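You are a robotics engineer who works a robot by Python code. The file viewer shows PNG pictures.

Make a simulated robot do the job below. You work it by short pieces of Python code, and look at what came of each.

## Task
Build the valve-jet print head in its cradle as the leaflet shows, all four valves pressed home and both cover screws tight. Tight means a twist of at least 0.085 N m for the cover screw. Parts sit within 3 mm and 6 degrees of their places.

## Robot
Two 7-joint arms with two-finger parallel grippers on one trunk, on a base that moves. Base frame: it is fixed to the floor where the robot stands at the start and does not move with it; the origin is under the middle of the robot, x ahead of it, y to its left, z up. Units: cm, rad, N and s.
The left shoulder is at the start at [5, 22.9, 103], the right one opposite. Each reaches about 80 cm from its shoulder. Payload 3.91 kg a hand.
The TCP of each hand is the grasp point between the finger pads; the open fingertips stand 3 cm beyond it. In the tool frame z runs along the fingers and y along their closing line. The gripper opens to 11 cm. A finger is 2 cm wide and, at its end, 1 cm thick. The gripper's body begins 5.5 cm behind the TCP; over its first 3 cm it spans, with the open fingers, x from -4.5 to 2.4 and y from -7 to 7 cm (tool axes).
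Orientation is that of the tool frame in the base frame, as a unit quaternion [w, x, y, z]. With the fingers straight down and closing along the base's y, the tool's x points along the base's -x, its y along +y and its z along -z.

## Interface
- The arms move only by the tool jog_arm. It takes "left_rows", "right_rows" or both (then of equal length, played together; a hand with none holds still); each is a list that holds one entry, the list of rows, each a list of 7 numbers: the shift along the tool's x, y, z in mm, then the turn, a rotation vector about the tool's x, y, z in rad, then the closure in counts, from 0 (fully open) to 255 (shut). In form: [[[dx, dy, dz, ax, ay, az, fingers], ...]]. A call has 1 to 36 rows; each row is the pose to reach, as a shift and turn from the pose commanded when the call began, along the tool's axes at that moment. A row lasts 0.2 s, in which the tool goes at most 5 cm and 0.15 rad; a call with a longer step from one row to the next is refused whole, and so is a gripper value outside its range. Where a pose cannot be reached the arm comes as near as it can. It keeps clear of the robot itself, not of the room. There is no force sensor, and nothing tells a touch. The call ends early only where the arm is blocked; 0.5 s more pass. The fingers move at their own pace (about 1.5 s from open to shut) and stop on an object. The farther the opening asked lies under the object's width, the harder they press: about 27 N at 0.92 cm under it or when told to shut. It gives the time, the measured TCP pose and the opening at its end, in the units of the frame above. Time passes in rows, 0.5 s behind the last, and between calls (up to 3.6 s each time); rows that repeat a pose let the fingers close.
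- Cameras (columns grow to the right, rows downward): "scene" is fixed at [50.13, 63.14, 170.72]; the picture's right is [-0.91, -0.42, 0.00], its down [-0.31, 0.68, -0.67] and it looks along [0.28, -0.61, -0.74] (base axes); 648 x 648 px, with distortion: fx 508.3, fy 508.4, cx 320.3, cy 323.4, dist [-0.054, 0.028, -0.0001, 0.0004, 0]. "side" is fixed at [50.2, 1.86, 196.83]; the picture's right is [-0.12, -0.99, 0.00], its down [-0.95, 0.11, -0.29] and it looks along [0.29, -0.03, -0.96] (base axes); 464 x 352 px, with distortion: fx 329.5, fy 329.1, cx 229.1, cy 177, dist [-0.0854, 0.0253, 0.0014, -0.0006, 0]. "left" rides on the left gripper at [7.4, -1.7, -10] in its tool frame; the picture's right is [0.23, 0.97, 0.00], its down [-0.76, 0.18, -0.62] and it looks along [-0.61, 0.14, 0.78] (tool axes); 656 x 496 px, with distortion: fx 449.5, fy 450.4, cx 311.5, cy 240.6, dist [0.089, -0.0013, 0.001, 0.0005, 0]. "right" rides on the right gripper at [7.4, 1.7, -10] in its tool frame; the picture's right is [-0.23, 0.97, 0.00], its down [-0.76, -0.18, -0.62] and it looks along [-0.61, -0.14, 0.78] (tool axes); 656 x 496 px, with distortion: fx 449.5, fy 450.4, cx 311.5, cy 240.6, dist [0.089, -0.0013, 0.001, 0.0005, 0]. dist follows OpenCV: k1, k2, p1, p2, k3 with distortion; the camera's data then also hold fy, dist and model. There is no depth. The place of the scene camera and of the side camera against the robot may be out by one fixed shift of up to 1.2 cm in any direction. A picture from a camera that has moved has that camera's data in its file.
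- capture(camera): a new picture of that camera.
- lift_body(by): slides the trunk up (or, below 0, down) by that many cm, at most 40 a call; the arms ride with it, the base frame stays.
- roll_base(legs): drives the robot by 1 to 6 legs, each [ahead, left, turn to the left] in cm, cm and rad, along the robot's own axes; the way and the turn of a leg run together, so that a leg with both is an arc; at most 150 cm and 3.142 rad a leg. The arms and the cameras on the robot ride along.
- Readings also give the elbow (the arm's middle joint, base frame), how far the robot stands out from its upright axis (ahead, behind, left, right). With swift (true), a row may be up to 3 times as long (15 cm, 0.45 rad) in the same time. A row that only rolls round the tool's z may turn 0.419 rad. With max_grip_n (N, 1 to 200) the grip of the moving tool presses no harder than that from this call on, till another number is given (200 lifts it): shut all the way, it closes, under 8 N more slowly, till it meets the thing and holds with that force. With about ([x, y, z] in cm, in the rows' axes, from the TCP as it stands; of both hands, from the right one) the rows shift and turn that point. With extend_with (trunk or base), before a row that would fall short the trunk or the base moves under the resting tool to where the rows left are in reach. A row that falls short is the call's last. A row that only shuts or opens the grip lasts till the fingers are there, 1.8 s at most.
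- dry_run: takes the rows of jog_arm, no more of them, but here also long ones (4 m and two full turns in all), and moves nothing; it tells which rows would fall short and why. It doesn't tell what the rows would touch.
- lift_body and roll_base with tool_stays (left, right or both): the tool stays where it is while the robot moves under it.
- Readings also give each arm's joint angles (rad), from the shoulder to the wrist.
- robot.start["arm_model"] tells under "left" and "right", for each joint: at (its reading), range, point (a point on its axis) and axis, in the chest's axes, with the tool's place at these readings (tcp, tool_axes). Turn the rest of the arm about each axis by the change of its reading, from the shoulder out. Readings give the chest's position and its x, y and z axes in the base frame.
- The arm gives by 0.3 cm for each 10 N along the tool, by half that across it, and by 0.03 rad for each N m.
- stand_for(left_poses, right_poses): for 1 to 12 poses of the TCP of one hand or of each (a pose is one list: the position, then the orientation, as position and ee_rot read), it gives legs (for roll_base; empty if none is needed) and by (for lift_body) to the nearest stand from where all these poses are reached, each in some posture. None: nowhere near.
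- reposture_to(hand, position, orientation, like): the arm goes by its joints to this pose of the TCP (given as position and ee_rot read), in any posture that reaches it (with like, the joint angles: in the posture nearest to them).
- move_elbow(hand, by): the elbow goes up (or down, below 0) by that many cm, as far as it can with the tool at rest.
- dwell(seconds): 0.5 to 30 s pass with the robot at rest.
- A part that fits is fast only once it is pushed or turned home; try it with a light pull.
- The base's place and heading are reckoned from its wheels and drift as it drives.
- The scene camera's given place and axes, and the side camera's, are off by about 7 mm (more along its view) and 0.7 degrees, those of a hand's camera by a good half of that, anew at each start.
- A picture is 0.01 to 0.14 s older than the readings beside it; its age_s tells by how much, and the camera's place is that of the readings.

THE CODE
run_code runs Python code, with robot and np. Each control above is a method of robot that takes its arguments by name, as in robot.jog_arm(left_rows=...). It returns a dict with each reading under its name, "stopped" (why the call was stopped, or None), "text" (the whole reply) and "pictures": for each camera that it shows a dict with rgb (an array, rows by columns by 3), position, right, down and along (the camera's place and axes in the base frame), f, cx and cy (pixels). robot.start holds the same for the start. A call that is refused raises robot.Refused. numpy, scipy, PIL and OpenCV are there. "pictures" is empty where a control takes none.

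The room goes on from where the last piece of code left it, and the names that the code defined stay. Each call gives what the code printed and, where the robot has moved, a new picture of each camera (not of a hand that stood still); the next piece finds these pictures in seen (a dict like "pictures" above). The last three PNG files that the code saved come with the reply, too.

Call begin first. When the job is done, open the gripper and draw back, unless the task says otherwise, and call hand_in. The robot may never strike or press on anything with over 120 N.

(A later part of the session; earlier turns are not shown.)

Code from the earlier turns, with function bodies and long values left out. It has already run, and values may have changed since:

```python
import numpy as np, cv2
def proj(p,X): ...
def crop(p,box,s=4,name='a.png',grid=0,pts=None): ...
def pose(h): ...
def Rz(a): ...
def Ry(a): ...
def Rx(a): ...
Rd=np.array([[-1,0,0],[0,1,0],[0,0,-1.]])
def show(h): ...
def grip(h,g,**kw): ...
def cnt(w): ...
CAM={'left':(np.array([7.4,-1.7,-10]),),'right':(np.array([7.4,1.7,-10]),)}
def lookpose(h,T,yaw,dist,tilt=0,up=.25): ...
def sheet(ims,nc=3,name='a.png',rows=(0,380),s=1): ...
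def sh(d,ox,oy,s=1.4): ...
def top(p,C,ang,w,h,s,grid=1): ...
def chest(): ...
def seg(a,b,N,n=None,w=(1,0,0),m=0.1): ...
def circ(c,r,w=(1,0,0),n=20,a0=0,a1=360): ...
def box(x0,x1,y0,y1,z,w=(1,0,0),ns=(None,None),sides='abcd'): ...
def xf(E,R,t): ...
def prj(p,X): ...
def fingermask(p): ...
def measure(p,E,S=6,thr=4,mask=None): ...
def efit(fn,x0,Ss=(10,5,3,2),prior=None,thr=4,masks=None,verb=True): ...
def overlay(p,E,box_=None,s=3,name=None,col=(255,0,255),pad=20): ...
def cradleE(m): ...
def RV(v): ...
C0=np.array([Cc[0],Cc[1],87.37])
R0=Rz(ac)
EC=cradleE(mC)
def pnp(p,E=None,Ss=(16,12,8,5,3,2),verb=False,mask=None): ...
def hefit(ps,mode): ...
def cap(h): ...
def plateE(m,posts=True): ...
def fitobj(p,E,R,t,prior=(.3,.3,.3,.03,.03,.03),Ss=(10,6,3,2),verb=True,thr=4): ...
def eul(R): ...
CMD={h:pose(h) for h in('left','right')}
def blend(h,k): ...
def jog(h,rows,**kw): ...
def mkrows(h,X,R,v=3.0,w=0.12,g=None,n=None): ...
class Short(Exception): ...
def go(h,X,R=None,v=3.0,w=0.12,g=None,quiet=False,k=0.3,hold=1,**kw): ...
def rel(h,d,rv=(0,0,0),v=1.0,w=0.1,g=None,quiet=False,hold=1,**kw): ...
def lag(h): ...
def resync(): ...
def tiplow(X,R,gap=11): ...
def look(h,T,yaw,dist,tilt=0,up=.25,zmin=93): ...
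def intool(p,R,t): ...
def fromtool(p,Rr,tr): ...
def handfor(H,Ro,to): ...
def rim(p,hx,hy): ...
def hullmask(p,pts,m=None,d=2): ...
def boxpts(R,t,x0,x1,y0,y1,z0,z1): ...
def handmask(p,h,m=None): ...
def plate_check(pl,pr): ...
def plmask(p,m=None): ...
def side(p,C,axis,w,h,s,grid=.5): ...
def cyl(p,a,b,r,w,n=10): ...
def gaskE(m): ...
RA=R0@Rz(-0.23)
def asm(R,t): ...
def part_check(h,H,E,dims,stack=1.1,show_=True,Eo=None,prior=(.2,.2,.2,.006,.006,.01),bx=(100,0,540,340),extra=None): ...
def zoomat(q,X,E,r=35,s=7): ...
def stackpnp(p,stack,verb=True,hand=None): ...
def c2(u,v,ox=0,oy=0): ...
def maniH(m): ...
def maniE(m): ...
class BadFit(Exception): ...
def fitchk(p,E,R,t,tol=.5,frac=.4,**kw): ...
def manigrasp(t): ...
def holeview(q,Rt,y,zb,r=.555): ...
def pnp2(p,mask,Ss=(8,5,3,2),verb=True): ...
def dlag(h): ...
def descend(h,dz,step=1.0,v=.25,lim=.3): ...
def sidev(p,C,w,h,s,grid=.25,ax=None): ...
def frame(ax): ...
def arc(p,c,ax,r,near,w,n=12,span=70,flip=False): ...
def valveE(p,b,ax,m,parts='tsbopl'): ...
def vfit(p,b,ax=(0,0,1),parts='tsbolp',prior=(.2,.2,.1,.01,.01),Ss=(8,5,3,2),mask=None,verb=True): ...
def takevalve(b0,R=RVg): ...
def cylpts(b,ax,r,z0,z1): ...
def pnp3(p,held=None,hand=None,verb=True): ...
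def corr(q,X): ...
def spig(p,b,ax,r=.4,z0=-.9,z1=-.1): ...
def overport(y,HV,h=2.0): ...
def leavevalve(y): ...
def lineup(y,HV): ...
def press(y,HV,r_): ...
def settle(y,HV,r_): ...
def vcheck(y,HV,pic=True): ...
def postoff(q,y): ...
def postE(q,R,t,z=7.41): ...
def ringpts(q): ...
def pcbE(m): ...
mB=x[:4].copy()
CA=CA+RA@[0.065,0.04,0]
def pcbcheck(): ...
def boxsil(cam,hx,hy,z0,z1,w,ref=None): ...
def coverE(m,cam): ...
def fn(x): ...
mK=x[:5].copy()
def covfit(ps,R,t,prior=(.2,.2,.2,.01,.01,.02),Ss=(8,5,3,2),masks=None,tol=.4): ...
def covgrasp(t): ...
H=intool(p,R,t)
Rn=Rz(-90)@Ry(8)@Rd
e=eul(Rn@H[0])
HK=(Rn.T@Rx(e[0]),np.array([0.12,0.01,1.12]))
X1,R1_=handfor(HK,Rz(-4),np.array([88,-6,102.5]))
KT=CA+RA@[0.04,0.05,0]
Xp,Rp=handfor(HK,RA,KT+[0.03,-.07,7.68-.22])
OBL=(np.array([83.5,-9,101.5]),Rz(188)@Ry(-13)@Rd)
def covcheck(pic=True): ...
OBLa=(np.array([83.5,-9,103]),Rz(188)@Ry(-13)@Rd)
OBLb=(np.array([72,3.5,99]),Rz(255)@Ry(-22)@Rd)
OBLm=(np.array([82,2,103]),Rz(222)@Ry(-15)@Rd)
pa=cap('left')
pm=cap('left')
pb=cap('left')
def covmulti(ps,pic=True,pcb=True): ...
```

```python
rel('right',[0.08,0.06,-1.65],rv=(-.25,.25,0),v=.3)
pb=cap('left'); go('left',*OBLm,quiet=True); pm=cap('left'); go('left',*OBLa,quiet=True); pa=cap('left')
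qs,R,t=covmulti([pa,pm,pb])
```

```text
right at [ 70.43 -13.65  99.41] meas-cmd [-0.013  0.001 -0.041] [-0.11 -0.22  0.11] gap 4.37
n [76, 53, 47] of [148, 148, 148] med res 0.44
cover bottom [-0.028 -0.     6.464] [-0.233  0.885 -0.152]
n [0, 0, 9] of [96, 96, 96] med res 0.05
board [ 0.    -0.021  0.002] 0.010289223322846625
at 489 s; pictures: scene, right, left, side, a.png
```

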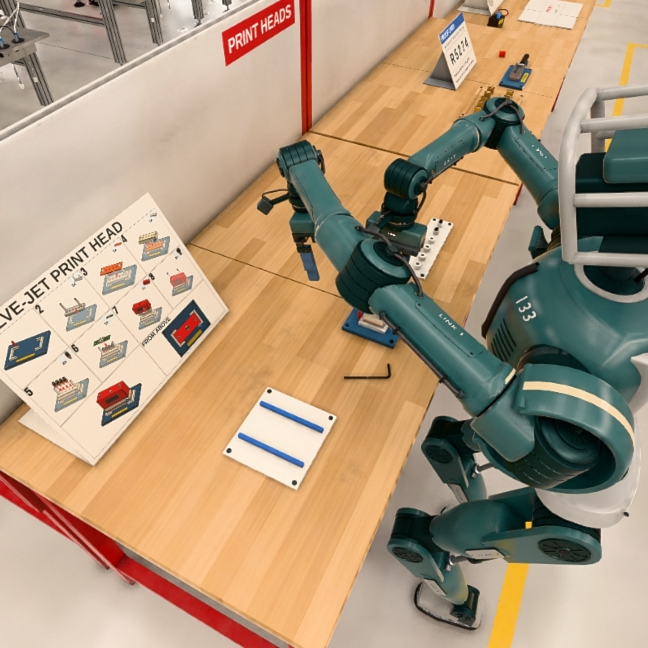

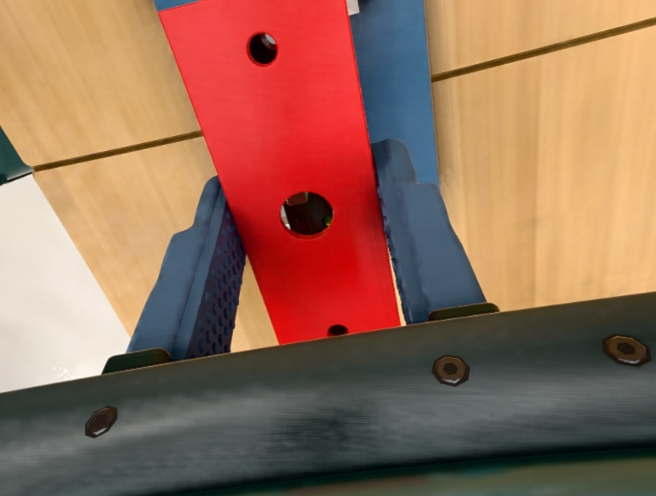

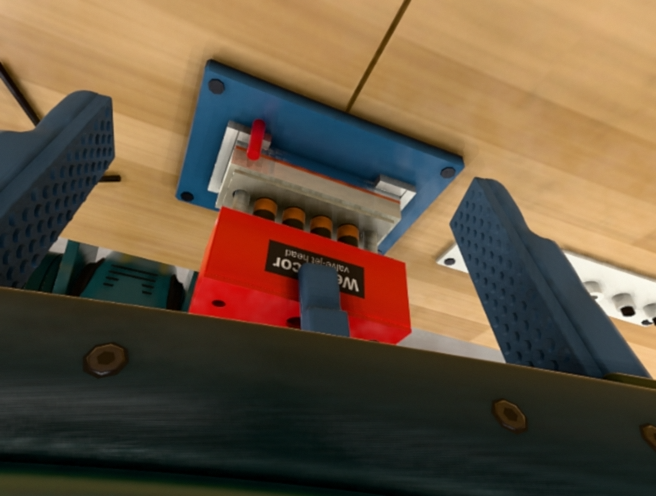

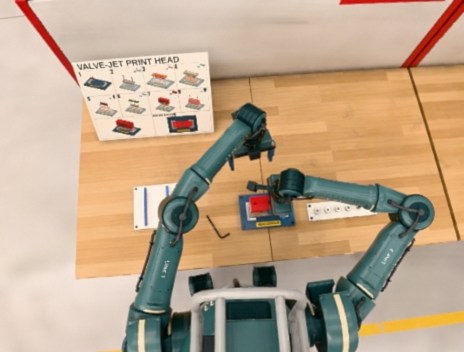

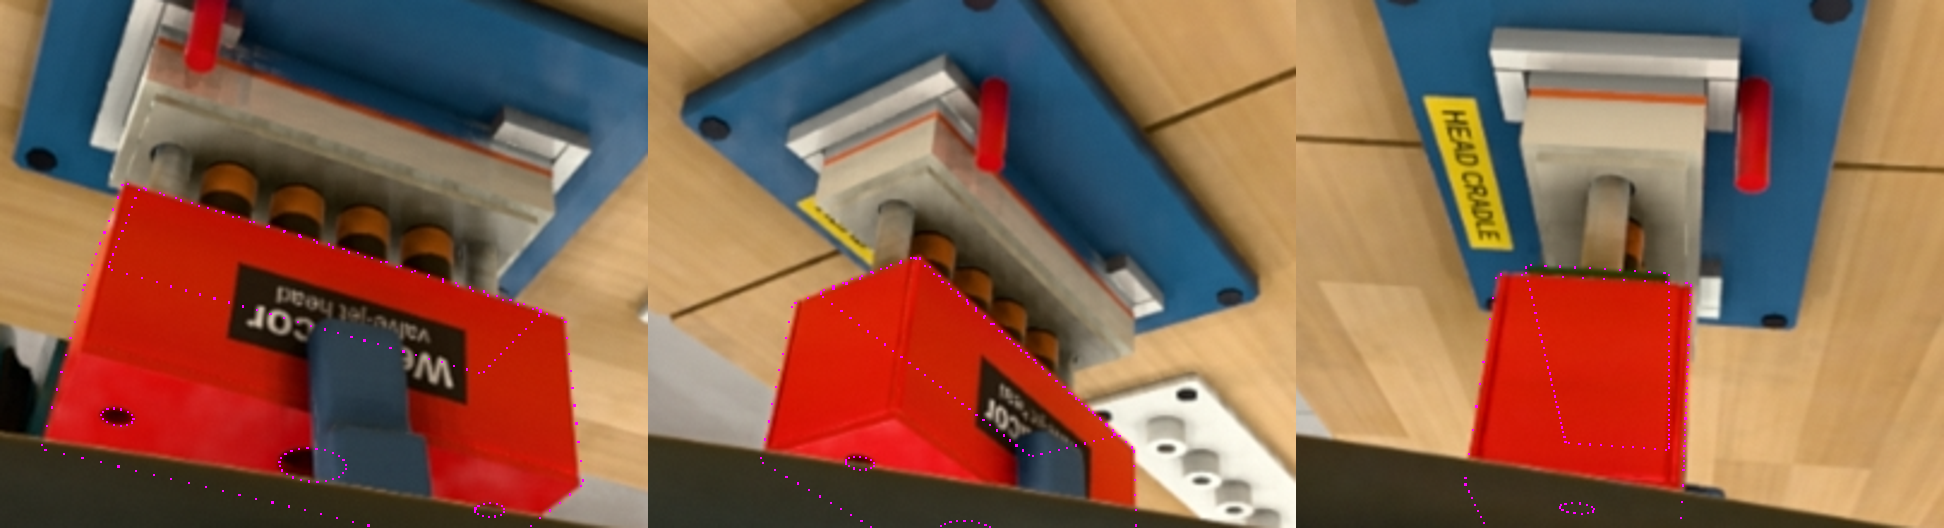

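```python
rel('right',[0,0,-0.8],v=.12)
pa=cap('left'); qs,R,t=covmulti([pa],pcb=False,pic=False)
if dlag('right')[2]<.2 and abs(asm(R,t)[1][0])<1:
    descend('right',2.2,step=1.1,v=.2,lim=.2)
    pa=cap('left'); go('left',*OBLm,quiet=True); pm=cap('left'); go('left',*OBLb,quiet=True); pb=cap('left')
    qs,R,t=covmulti([pa,pm,pb],pcb=False,pic=False)
    Em=xf(box(-2.2,2.2,-6,6,2.85),RA,CA)
    sheet([side(qs[0],CA+RA@[2.2,0,3.5],RA[:,1],13,4,110),side(qs[2],CA+RA@[0,6,3.5],RA[:,0],13,4,110)],nc=1)
```

```text
right at [ 70.39 -13.61  98.72] meas-cmd [-0.053  0.041  0.069] [-0.11 -0.38  0.1 ] gap 4.37
n [102] of [148] med res 0.15
cover bottom [-0.075  0.026  5.571] [-0.557 -0.744  0.126]
right at [ 70.41 -13.61  97.64] meas-cmd [-0.033  0.041  0.089] [-0.11 -0.38  0.1 ] gap 4.37
right at [ 70.44 -13.59  96.58] meas-cmd [-0.003  0.061  0.129] [-0.11 -0.38  0.1 ] gap 4.37
n [108, 101, 85] of [148, 148, 148] med res 0.25
cover bottom [-0.055  0.002  3.427] [-0.183  0.255 -0.258]
at 497 s; pictures: scene, right, left, side, a.png
```

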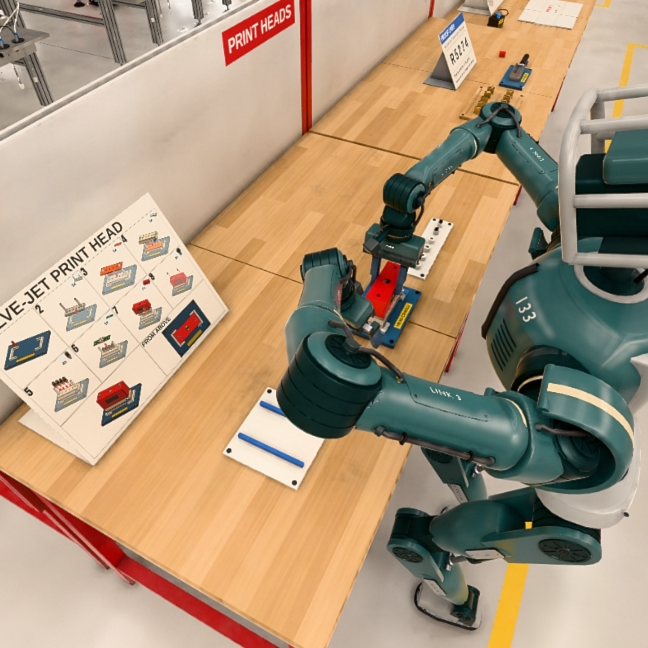

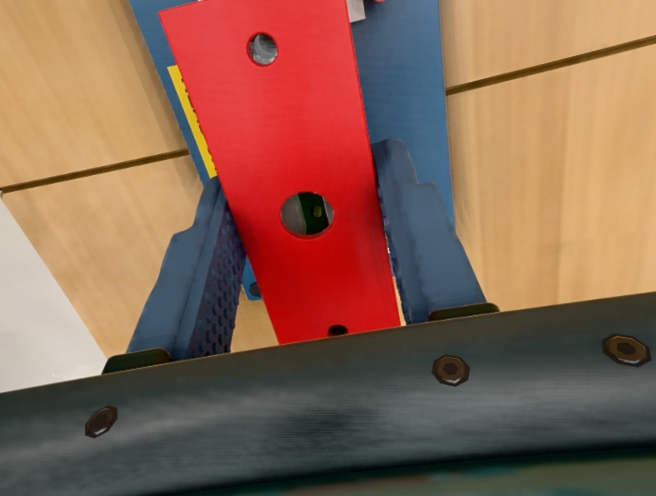

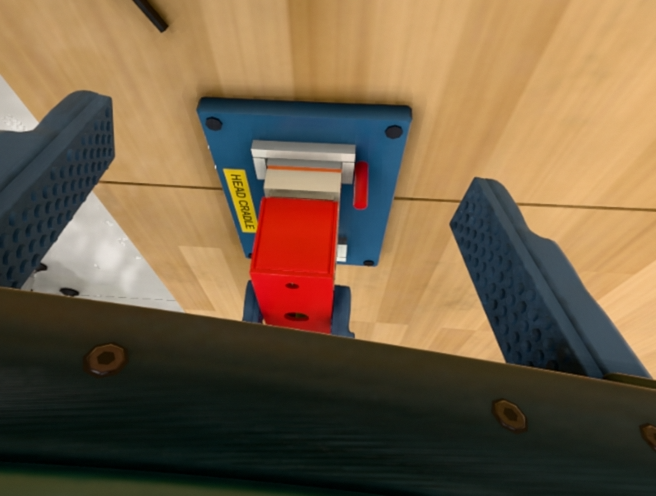

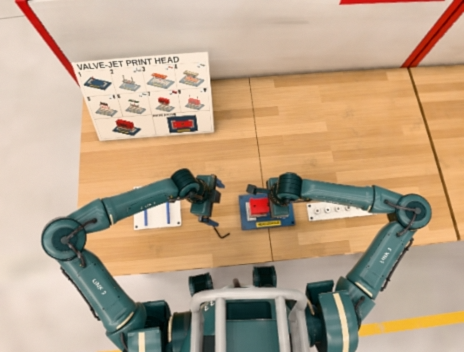

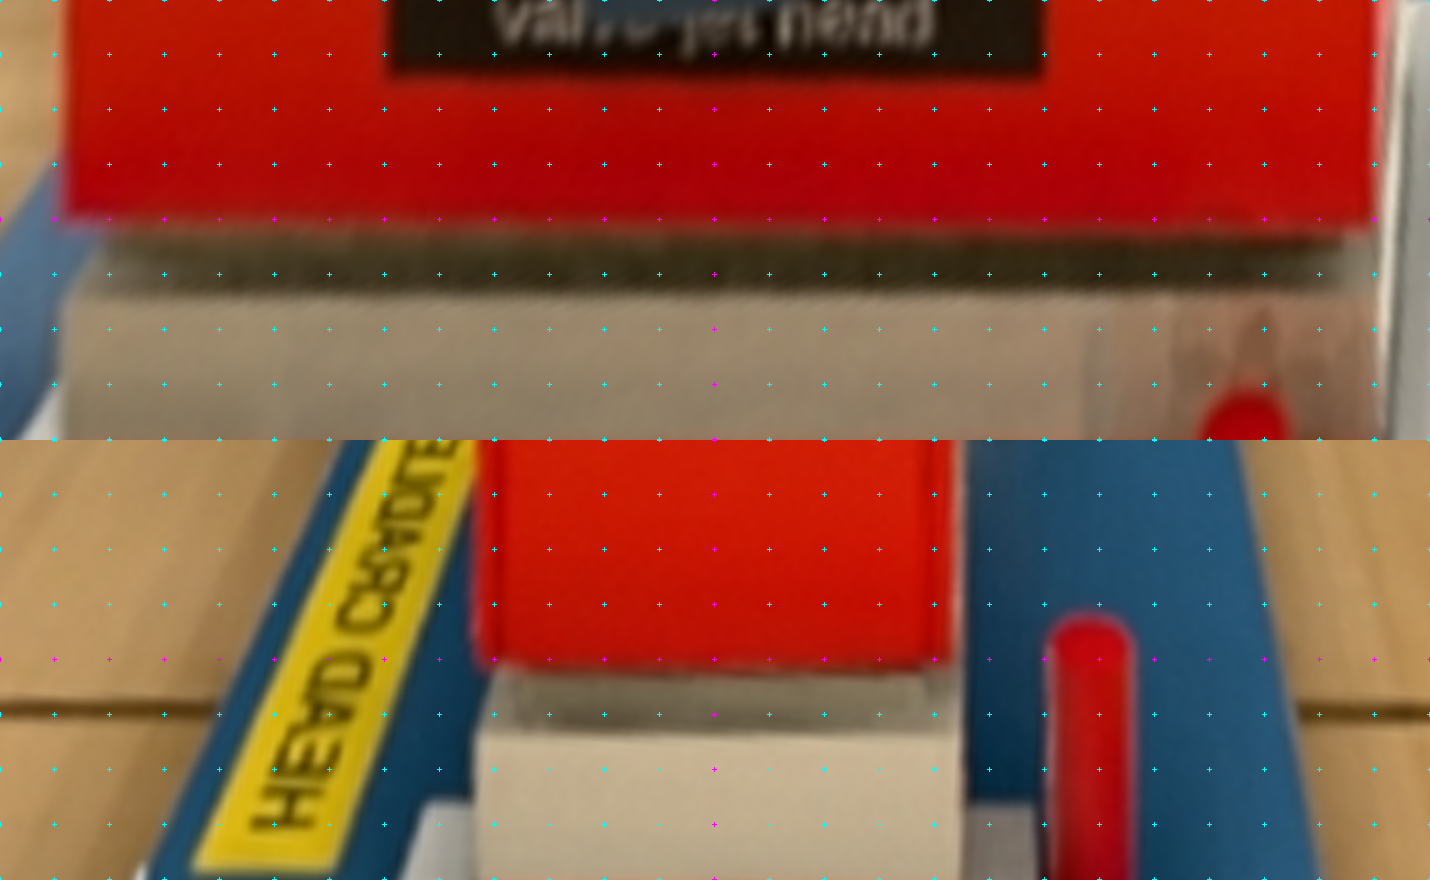

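```python
rel('right',[0.0,-0.02,-0.5],rv=(.15,0,0),v=.1)
pb=cap('left'); pr=cap('right'); qs,R,t=covmulti([pb],pcb=False,pic=False)
Rh,th=fromtool(pr,*HK)
def kview(p,R,t,y):
    im=zoomat(p,t+R@[0,y,0],xf(circ((0,y,0),.357,n=30),R,t),r=25,s=12); return im
sheet([kview(pr,Rh,th,4.7),crop(pb,(260,180,360,280),6,None)],nc=2)
```

```text
right at [ 70.48 -13.61  95.98] meas-cmd [0.037 0.061 0.029] [-0.26 -0.38  0.1 ] gap 4.37
n [84] of [148] med res 0.36
cover bottom [0.085 0.233 3.024] [-0.077  0.641 -0.106]
at 498 s; pictures: scene, right, side, a.png
```

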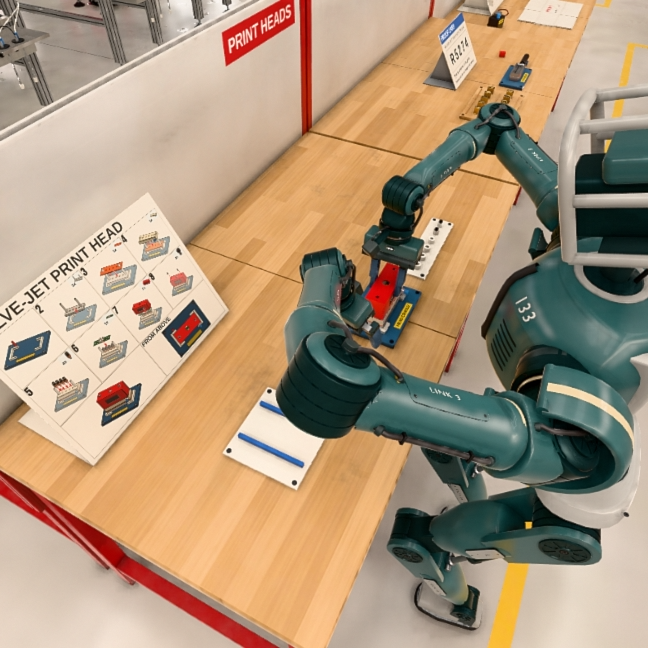

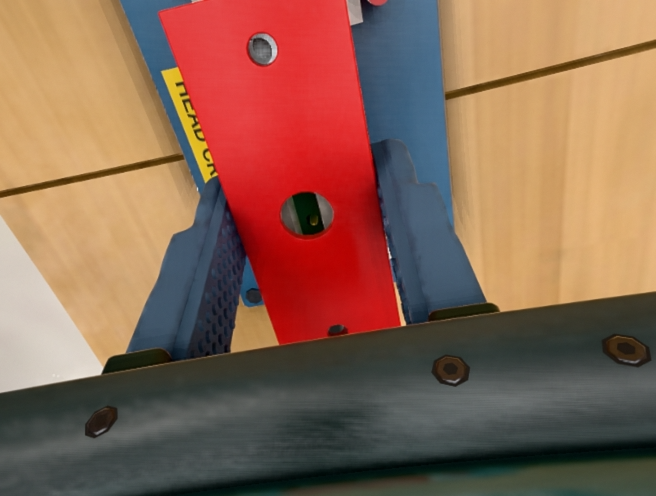

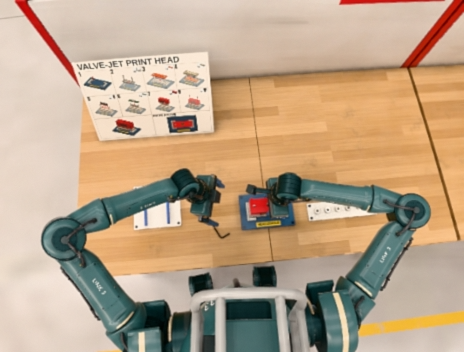

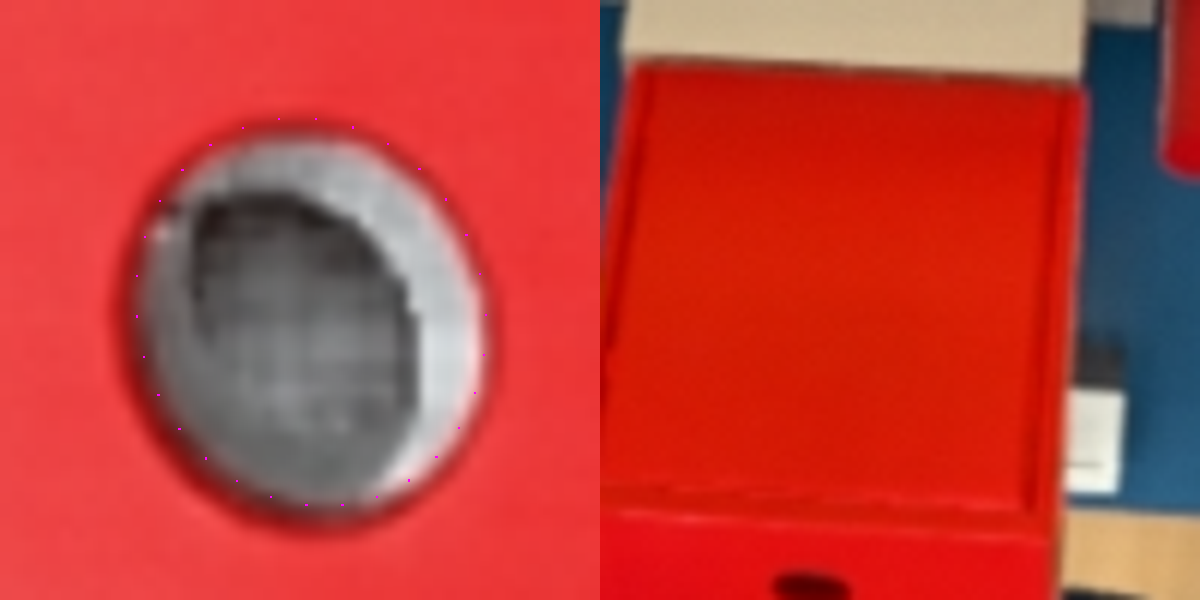

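```python
show('left'); show('right')
from PIL import Image
pr=cap('right'); pl=cap('left')
Image.fromarray(np.hstack([pl['rgb'],pr['rgb']])).save('a.png')
import inspect
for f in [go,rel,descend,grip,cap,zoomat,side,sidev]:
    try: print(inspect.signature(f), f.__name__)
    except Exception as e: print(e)
print(CMD['right'])
```

```text
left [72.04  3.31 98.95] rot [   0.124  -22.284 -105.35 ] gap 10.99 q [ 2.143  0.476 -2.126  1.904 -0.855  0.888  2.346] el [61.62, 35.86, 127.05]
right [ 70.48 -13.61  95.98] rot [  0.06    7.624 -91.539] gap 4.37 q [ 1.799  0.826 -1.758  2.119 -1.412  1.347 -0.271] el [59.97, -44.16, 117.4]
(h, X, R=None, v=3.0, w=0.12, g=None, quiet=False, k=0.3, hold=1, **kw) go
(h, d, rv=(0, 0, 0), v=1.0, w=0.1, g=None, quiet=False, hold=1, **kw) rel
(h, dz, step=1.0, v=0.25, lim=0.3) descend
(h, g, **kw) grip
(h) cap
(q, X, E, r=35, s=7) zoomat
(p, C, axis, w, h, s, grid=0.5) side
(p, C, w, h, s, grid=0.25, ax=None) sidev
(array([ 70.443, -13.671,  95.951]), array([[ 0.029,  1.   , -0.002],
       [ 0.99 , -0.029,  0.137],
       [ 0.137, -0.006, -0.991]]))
at 498 s; pictures: a.png
```

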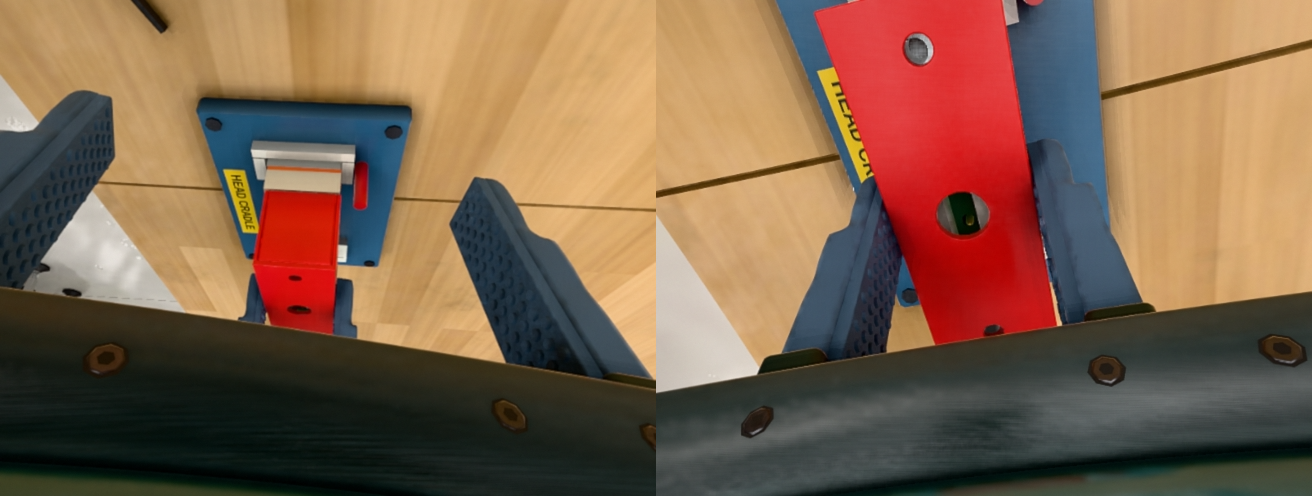

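```python
def zoom(p,c,r=50,s=6):
    c=np.round(c).astype(int)
    return Image.fromarray(p['rgb']).crop((c[0]-r,c[1]-r,c[0]+r,c[1]+r)).resize((2*r*s,2*r*s),Image.BICUBIC)
ims=[zoom(pr,(263,49),30,10),zoom(pl,(300,185),60,5)]
rel('right',[-0.04,-0.04,0],v=.25); print(dlag('right'))
rel('right',[0,0,-0.12],v=.1); print(dlag('right'))
pr=cap('right'); pl=cap('left')
ims+=[zoom(pr,(263,49),30,10),zoom(pl,(300,185),60,5)]
sheet(ims,2)
```

```text
right at [ 70.42 -13.7   95.93] meas-cmd [ 0.017  0.011 -0.021] [-0.26 -0.38  0.1 ] gap 4.37
[ 0.017  0.011 -0.021]
right at [ 70.45 -13.6   95.89] meas-cmd [0.047 0.111 0.059] [-0.09 -0.23  0.19] gap 4.37
[0.047 0.111 0.059]
at 500 s; pictures: scene, side, a.png
```

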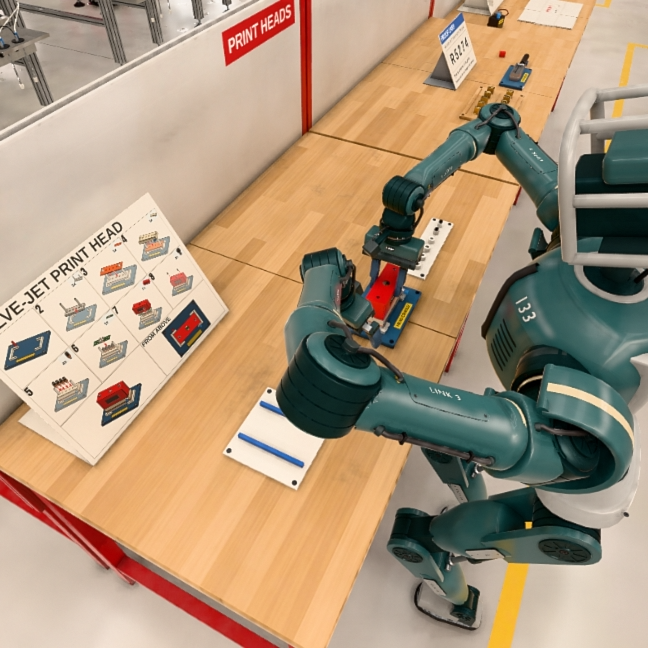

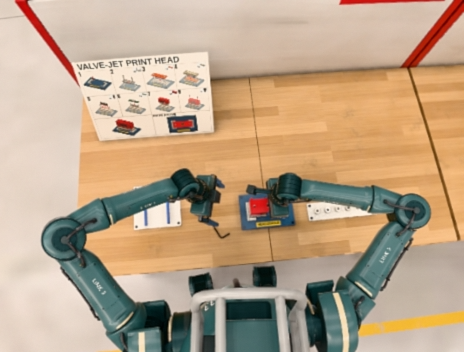

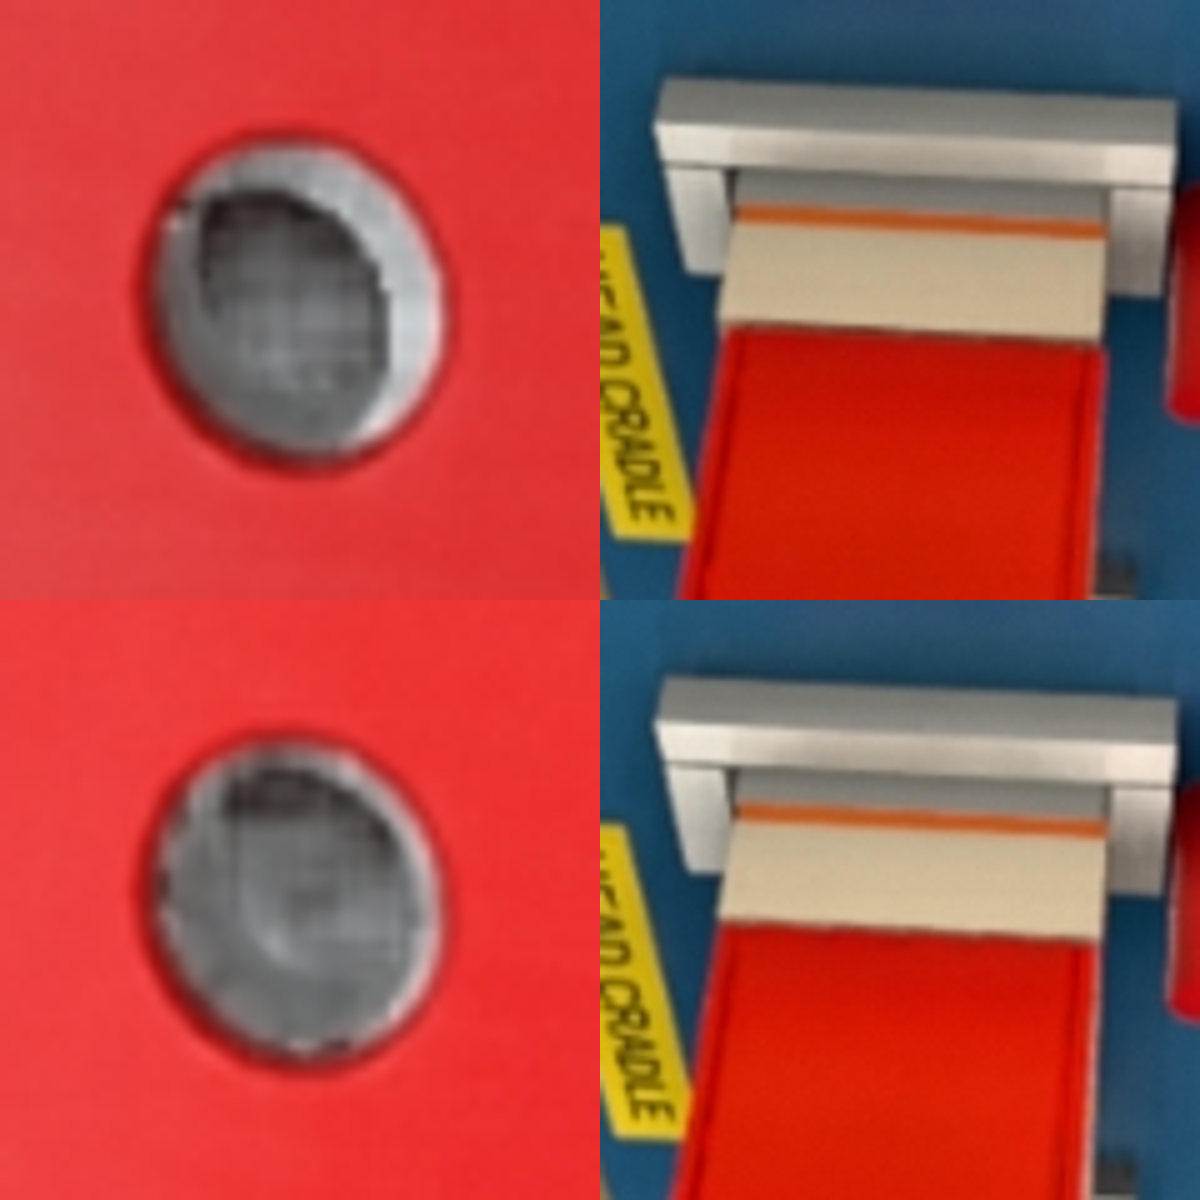

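```python
ims=[]
for i in range(2):
    rel('right',[0,0,-0.1],v=.1); print(dlag('right'))
    pr=cap('right'); pl=cap('left')
    ims+=[zoom(pr,(263,49),30,10),zoom(pl,(300,185),60,5)]
sheet(ims,2)
```

```text
right at [ 70.45 -13.61  95.89] meas-cmd [0.047 0.101 0.159] [-0.09 -0.23  0.19] gap 4.37
[0.047 0.101 0.159]
right at [ 70.45 -13.62  95.87] meas-cmd [0.047 0.091 0.239] [ 0.14 -0.3   0.1 ] gap 4.37
[0.047 0.091 0.239]
at 501 s; pictures: scene, side, a.png
```

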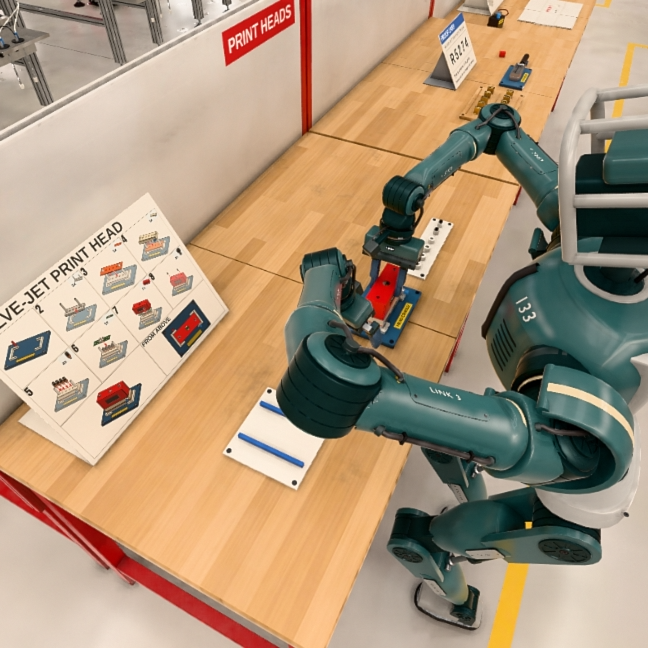

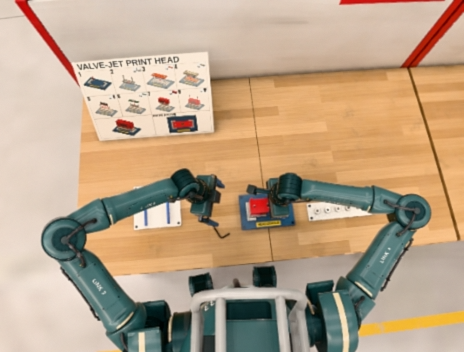

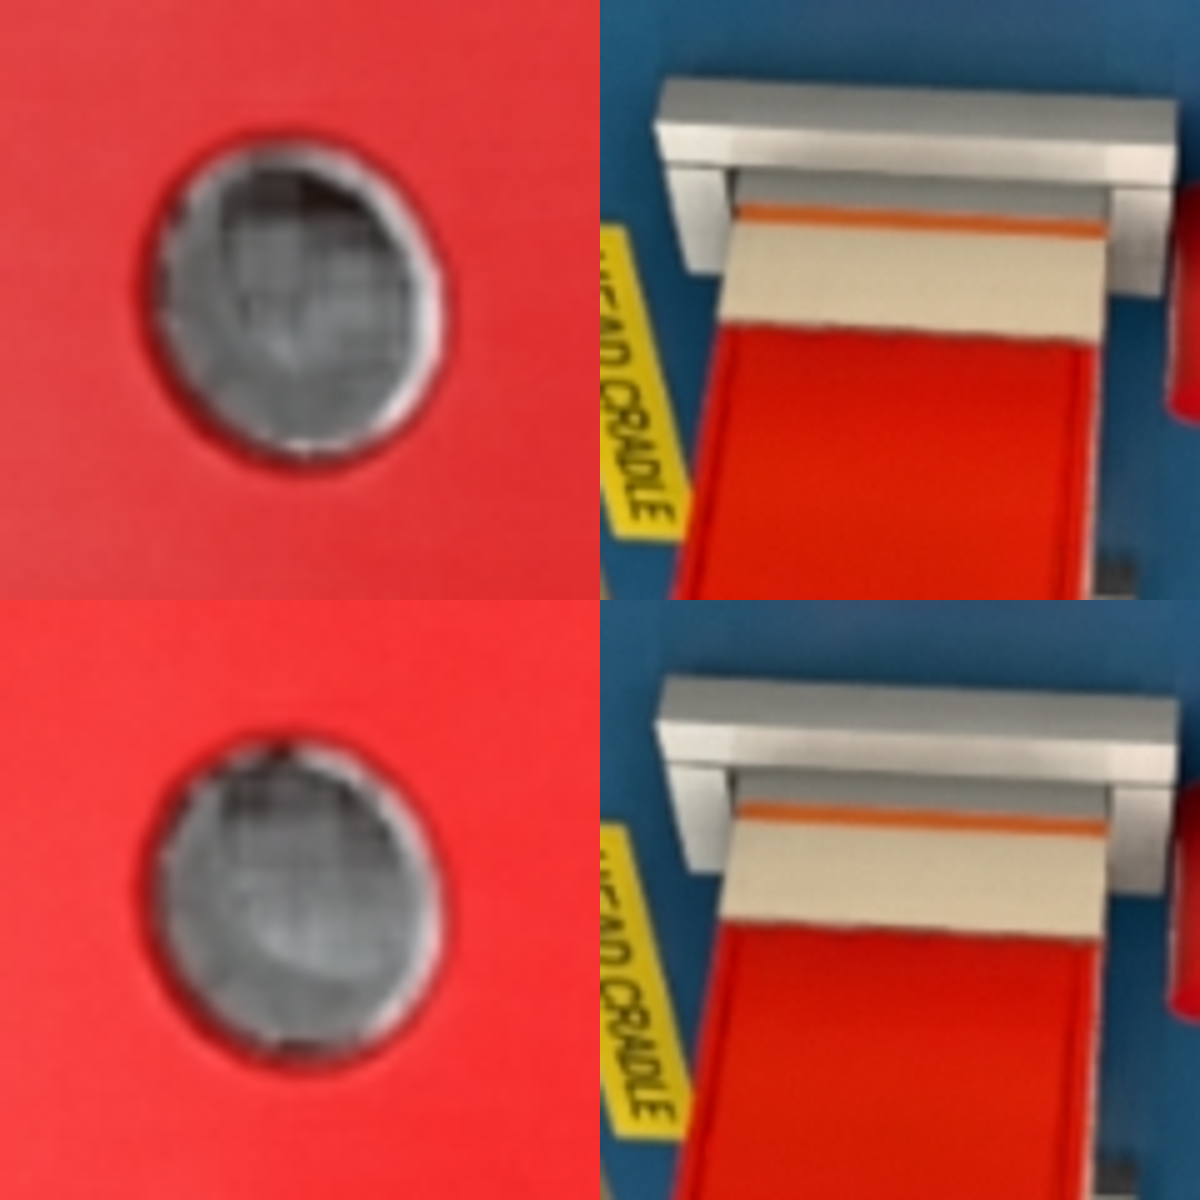

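```python
rel('right',[0,0,0.18],v=.1); print(dlag('right'))
grip('right',cnt(6.2))
pr=cap('right'); pl=cap('left')
ims=[zoom(pr,(263,49),30,10),zoom(pl,(300,185),60,5)]
rel('right',[0,0,4.5],v=.7)
pr=cap('right'); pl=cap('left')
sheet(ims,2,'b.png')
Image.fromarray(np.hstack([pl['rgb'],pr['rgb']])).save('a.png')
```

```text
right at [ 70.45 -13.6   95.89] meas-cmd [0.047 0.111 0.079] [-0.02 -0.14  0.11] gap 4.37
[0.047 0.111 0.079]
right gap 6.2
right at [ 70.38 -13.77 100.39] meas-cmd [-0.023 -0.059  0.079] [-0.01 -0.31  0.18] gap 6.2
at 505 s; pictures: scene, right, side, b.png, a.png
```

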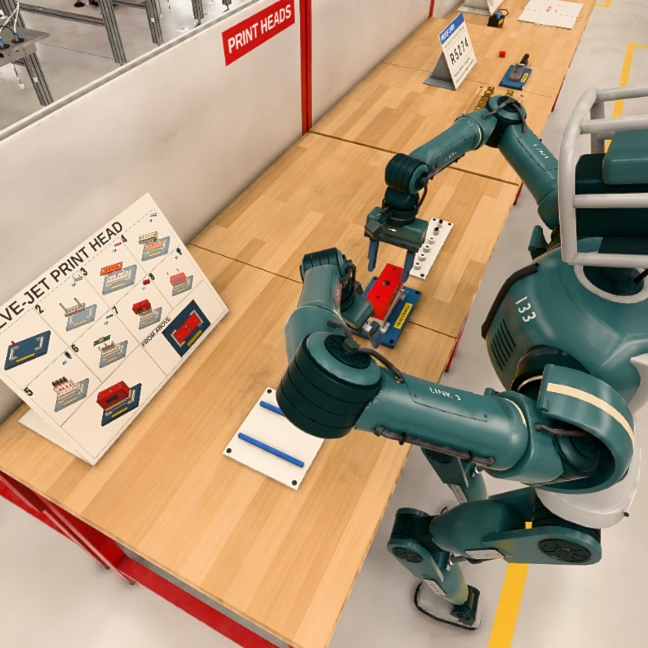

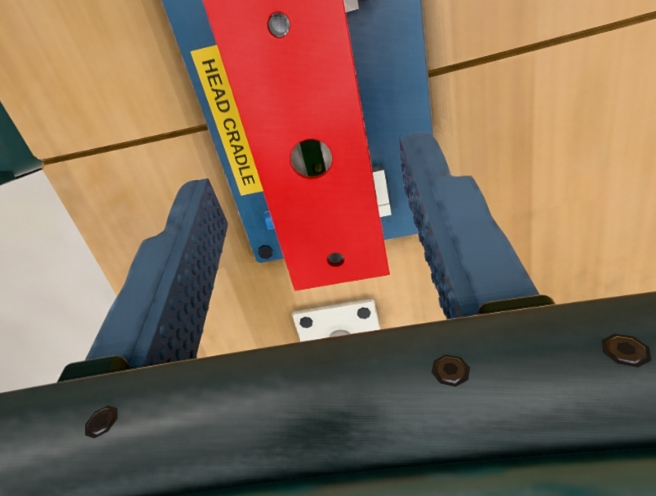

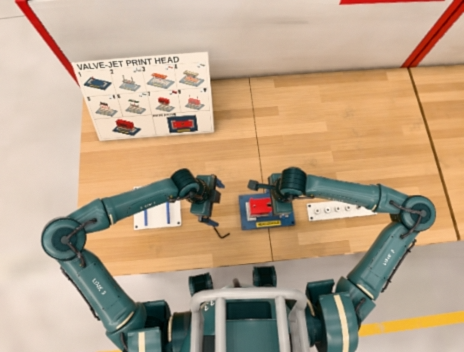

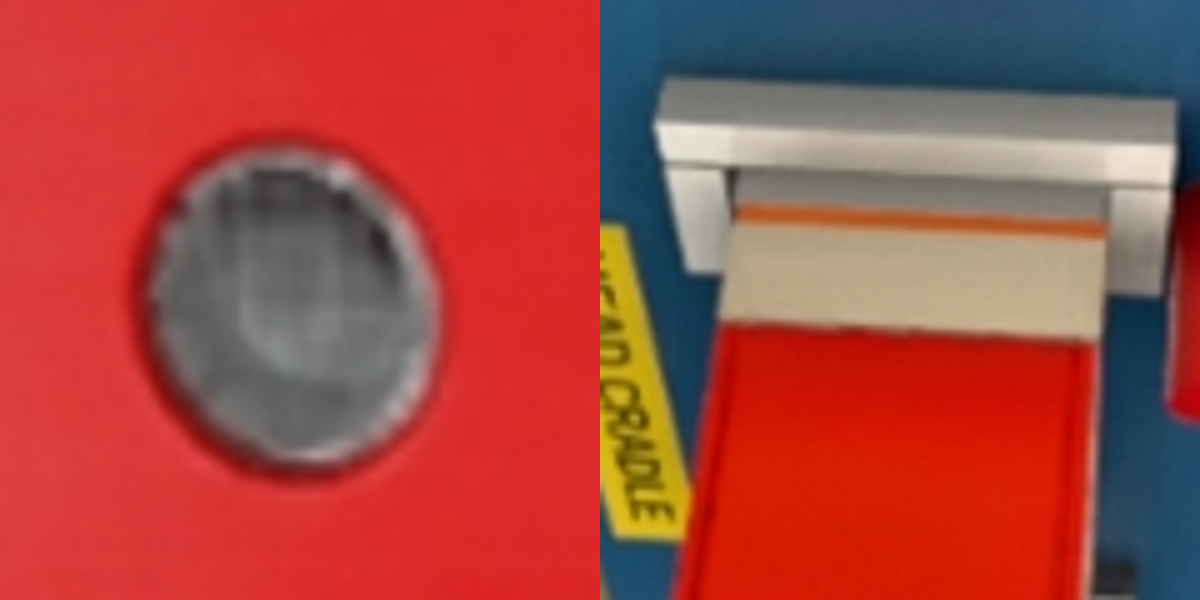

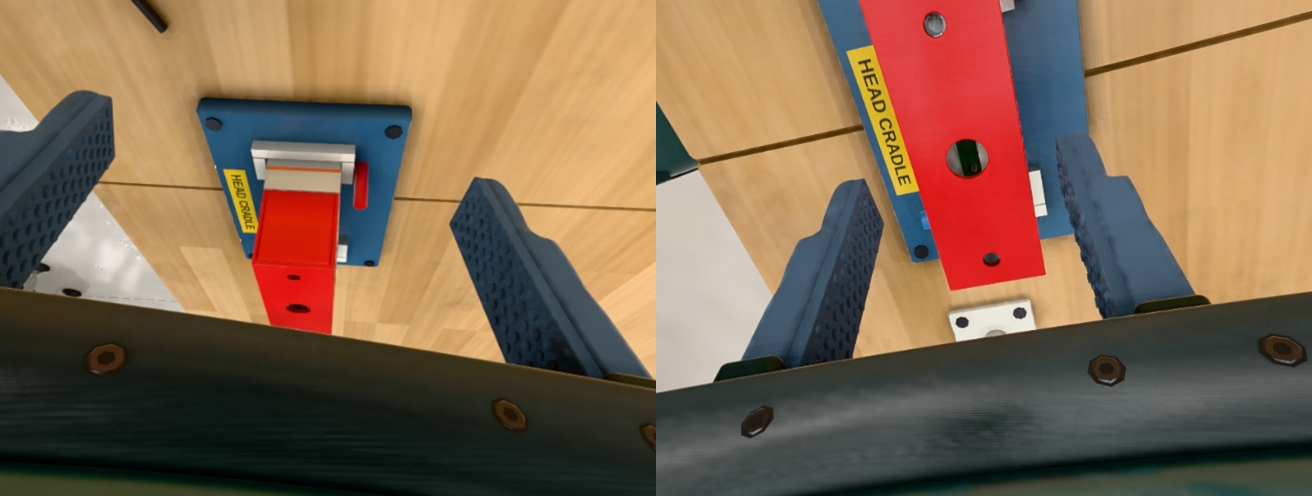

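```python
def camover(h,X,yaw,tl,ht):
    Rt=Rz(yaw)@Ry(tl)@Rd
    return np.array([X[0],X[1],X[2]+ht])-Rt@CAM[h][0],Rt
HP=[CA+RA@np.array([0,y,7.68]) for y in(4.7,-4.7)]
print(HP)
ims=[];HV=[]
for P in HP:
    X,R=camover('right',P+[.05,-.08,-.22],-91.7,17,13.0); print(X,tiplow(X,R,6.2))
    assert X[2]>99.3
    go('right',X,R,v=1.5)
    p=cap('right'); HV.append(p)
    ims.append(zoom(p,proj(p,P+[.05,-.08,-.22]),30,10))
sheet(ims,2)
```

```text
[array([70.476, -8.726, 95.05 ]), array([ 70.198, -18.122,  95.05 ])]
[ 68.703 -12.907  96.103] 92.94211585280955
Traceback (most recent call last):
  File "code104", line 9, in <module>
    assert X[2]>99.3
           ^^^^^^^^^
AssertionError
at 505 s; pictures: none, as the robot has not moved
```

```python
ims=[];HV=[]
for P in HP:
    X,R=camover('right',P+[.05,-.08,-.22],-91.7,17,16.5); print(X,tiplow(X,R,6.2))
    assert X[2]>99.3
    go('right',X,R,v=1.5)
    p=cap('right'); HV.append(p)
    ims.append(zoom(p,proj(p,P+[.05,-.08,-.22]),25,12))
sheet(ims,2)
```

```text
[ 68.703 -12.907  99.603] 96.44211585280955
right [ 68.78 -12.9   99.61] rot [  0.014  16.994 -91.554] gap 6.2 q [ 1.808  0.932 -1.649  2.192 -1.307  1.295 -0.293] el [57.67, -46.59, 117.16]
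[ 68.425 -22.303  99.603] 96.44211585280955
right [ 68.35 -22.3   99.56] rot [  0.014  16.994 -91.554] gap 6.2 q [ 1.796  1.239 -1.642  2.203 -1.267  1.391 -0.579] el [49.98, -51.62, 115.48]
at 507 s; pictures: scene, right, side, a.png
```

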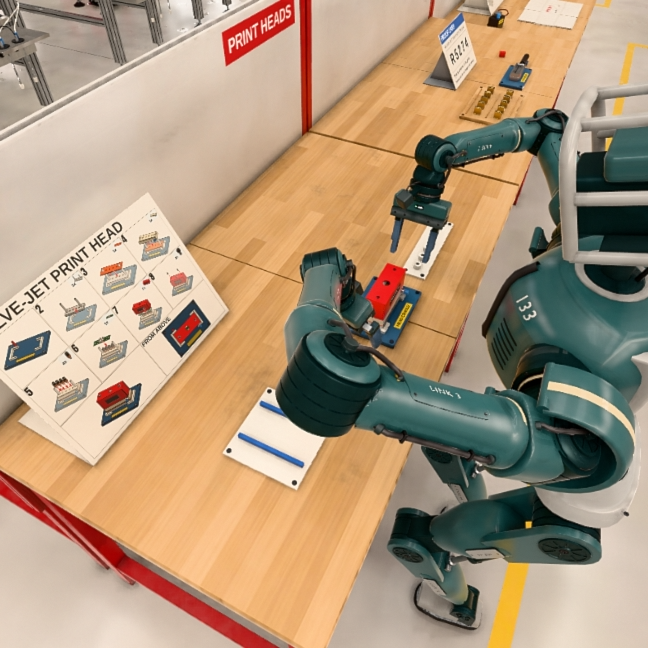

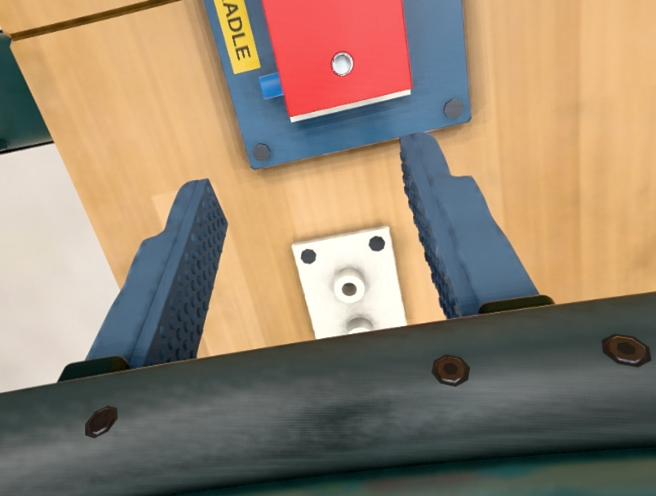

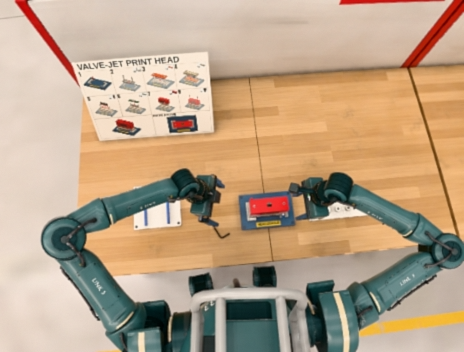

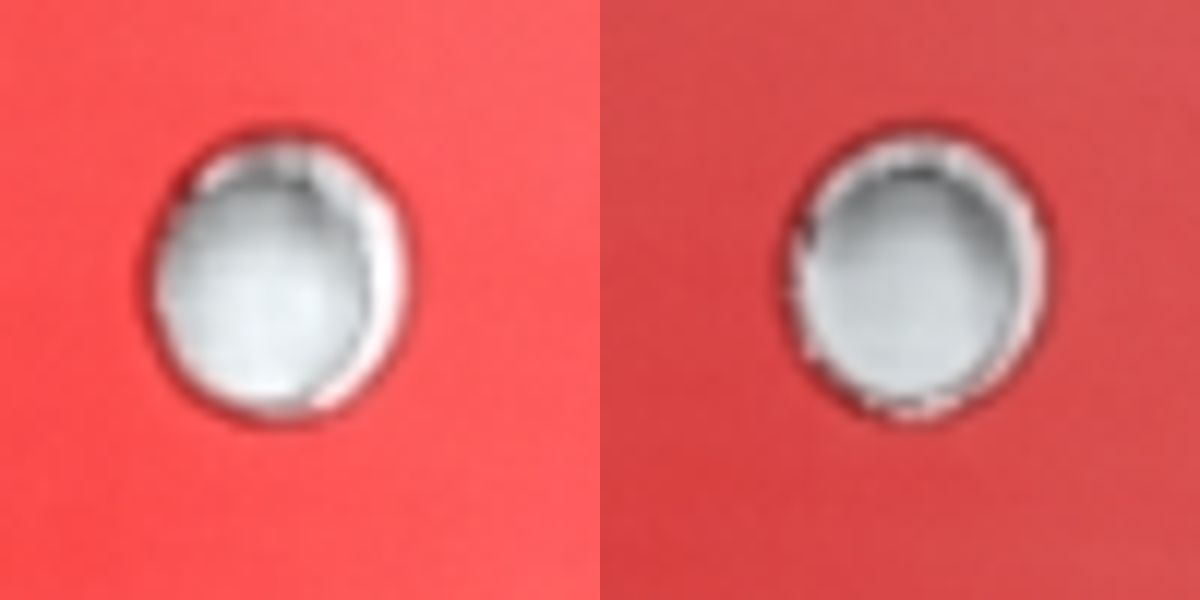

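```python
go('right',[68.4,-30,102],Rz(-91.7)@Rd,v=3)
SV=[]
for yaw,tl,dist in[(-91.7,0,19),(-130,0,19),(-170,0,19)]:
    X,R=lookpose('right',[67.7,-46.6,88],yaw,dist,tl,up=.25); print(X,tiplow(X,R,6.2))
    assert tiplow(X,R,6.2)>90
    go('right',X,R,v=3)
    SV.append(cap('right'))
sheet([zoom(p,proj(p,np.array([67.7,-46.6,88])),100,3) for p in SV],3)
```

```text
right [ 68.38 -30.04 102.21] rot [  0.082  -0.08  -91.945] gap 6.2 q [ 1.874  1.279 -1.616  2.159 -1.361  1.728 -0.639] el [48.33, -51.63, 115.97]
[ 67.764 -46.25   95.258] 92.25774273564569
right [ 67.71 -46.24  95.24] rot [  0.242   0.085 -91.783] gap 6.2 q [ 1.714  1.614 -1.655  1.932 -1.555  1.628 -1.213] el [38.63, -53.64, 112.58]
[ 67.967 -46.365  95.258] 92.25774273564569
right [ 67.98 -46.34  95.27] rot [   0.104   -0.049 -129.842] gap 6.2 q [ 1.674  1.607 -1.613  1.923 -1.553  1.628 -0.55 ] el [39.0, -53.81, 112.52]
[ 68.056 -46.591  95.258] 92.25774273564569
right [ 68.05 -46.53  95.37] rot [   0.       0.    -170.016] gap 6.2 q [ 1.632  1.606 -1.573  1.913 -1.553  1.627  0.143] el [38.87, -53.99, 112.73]
at 513 s; pictures: scene, right, side, a.png
```

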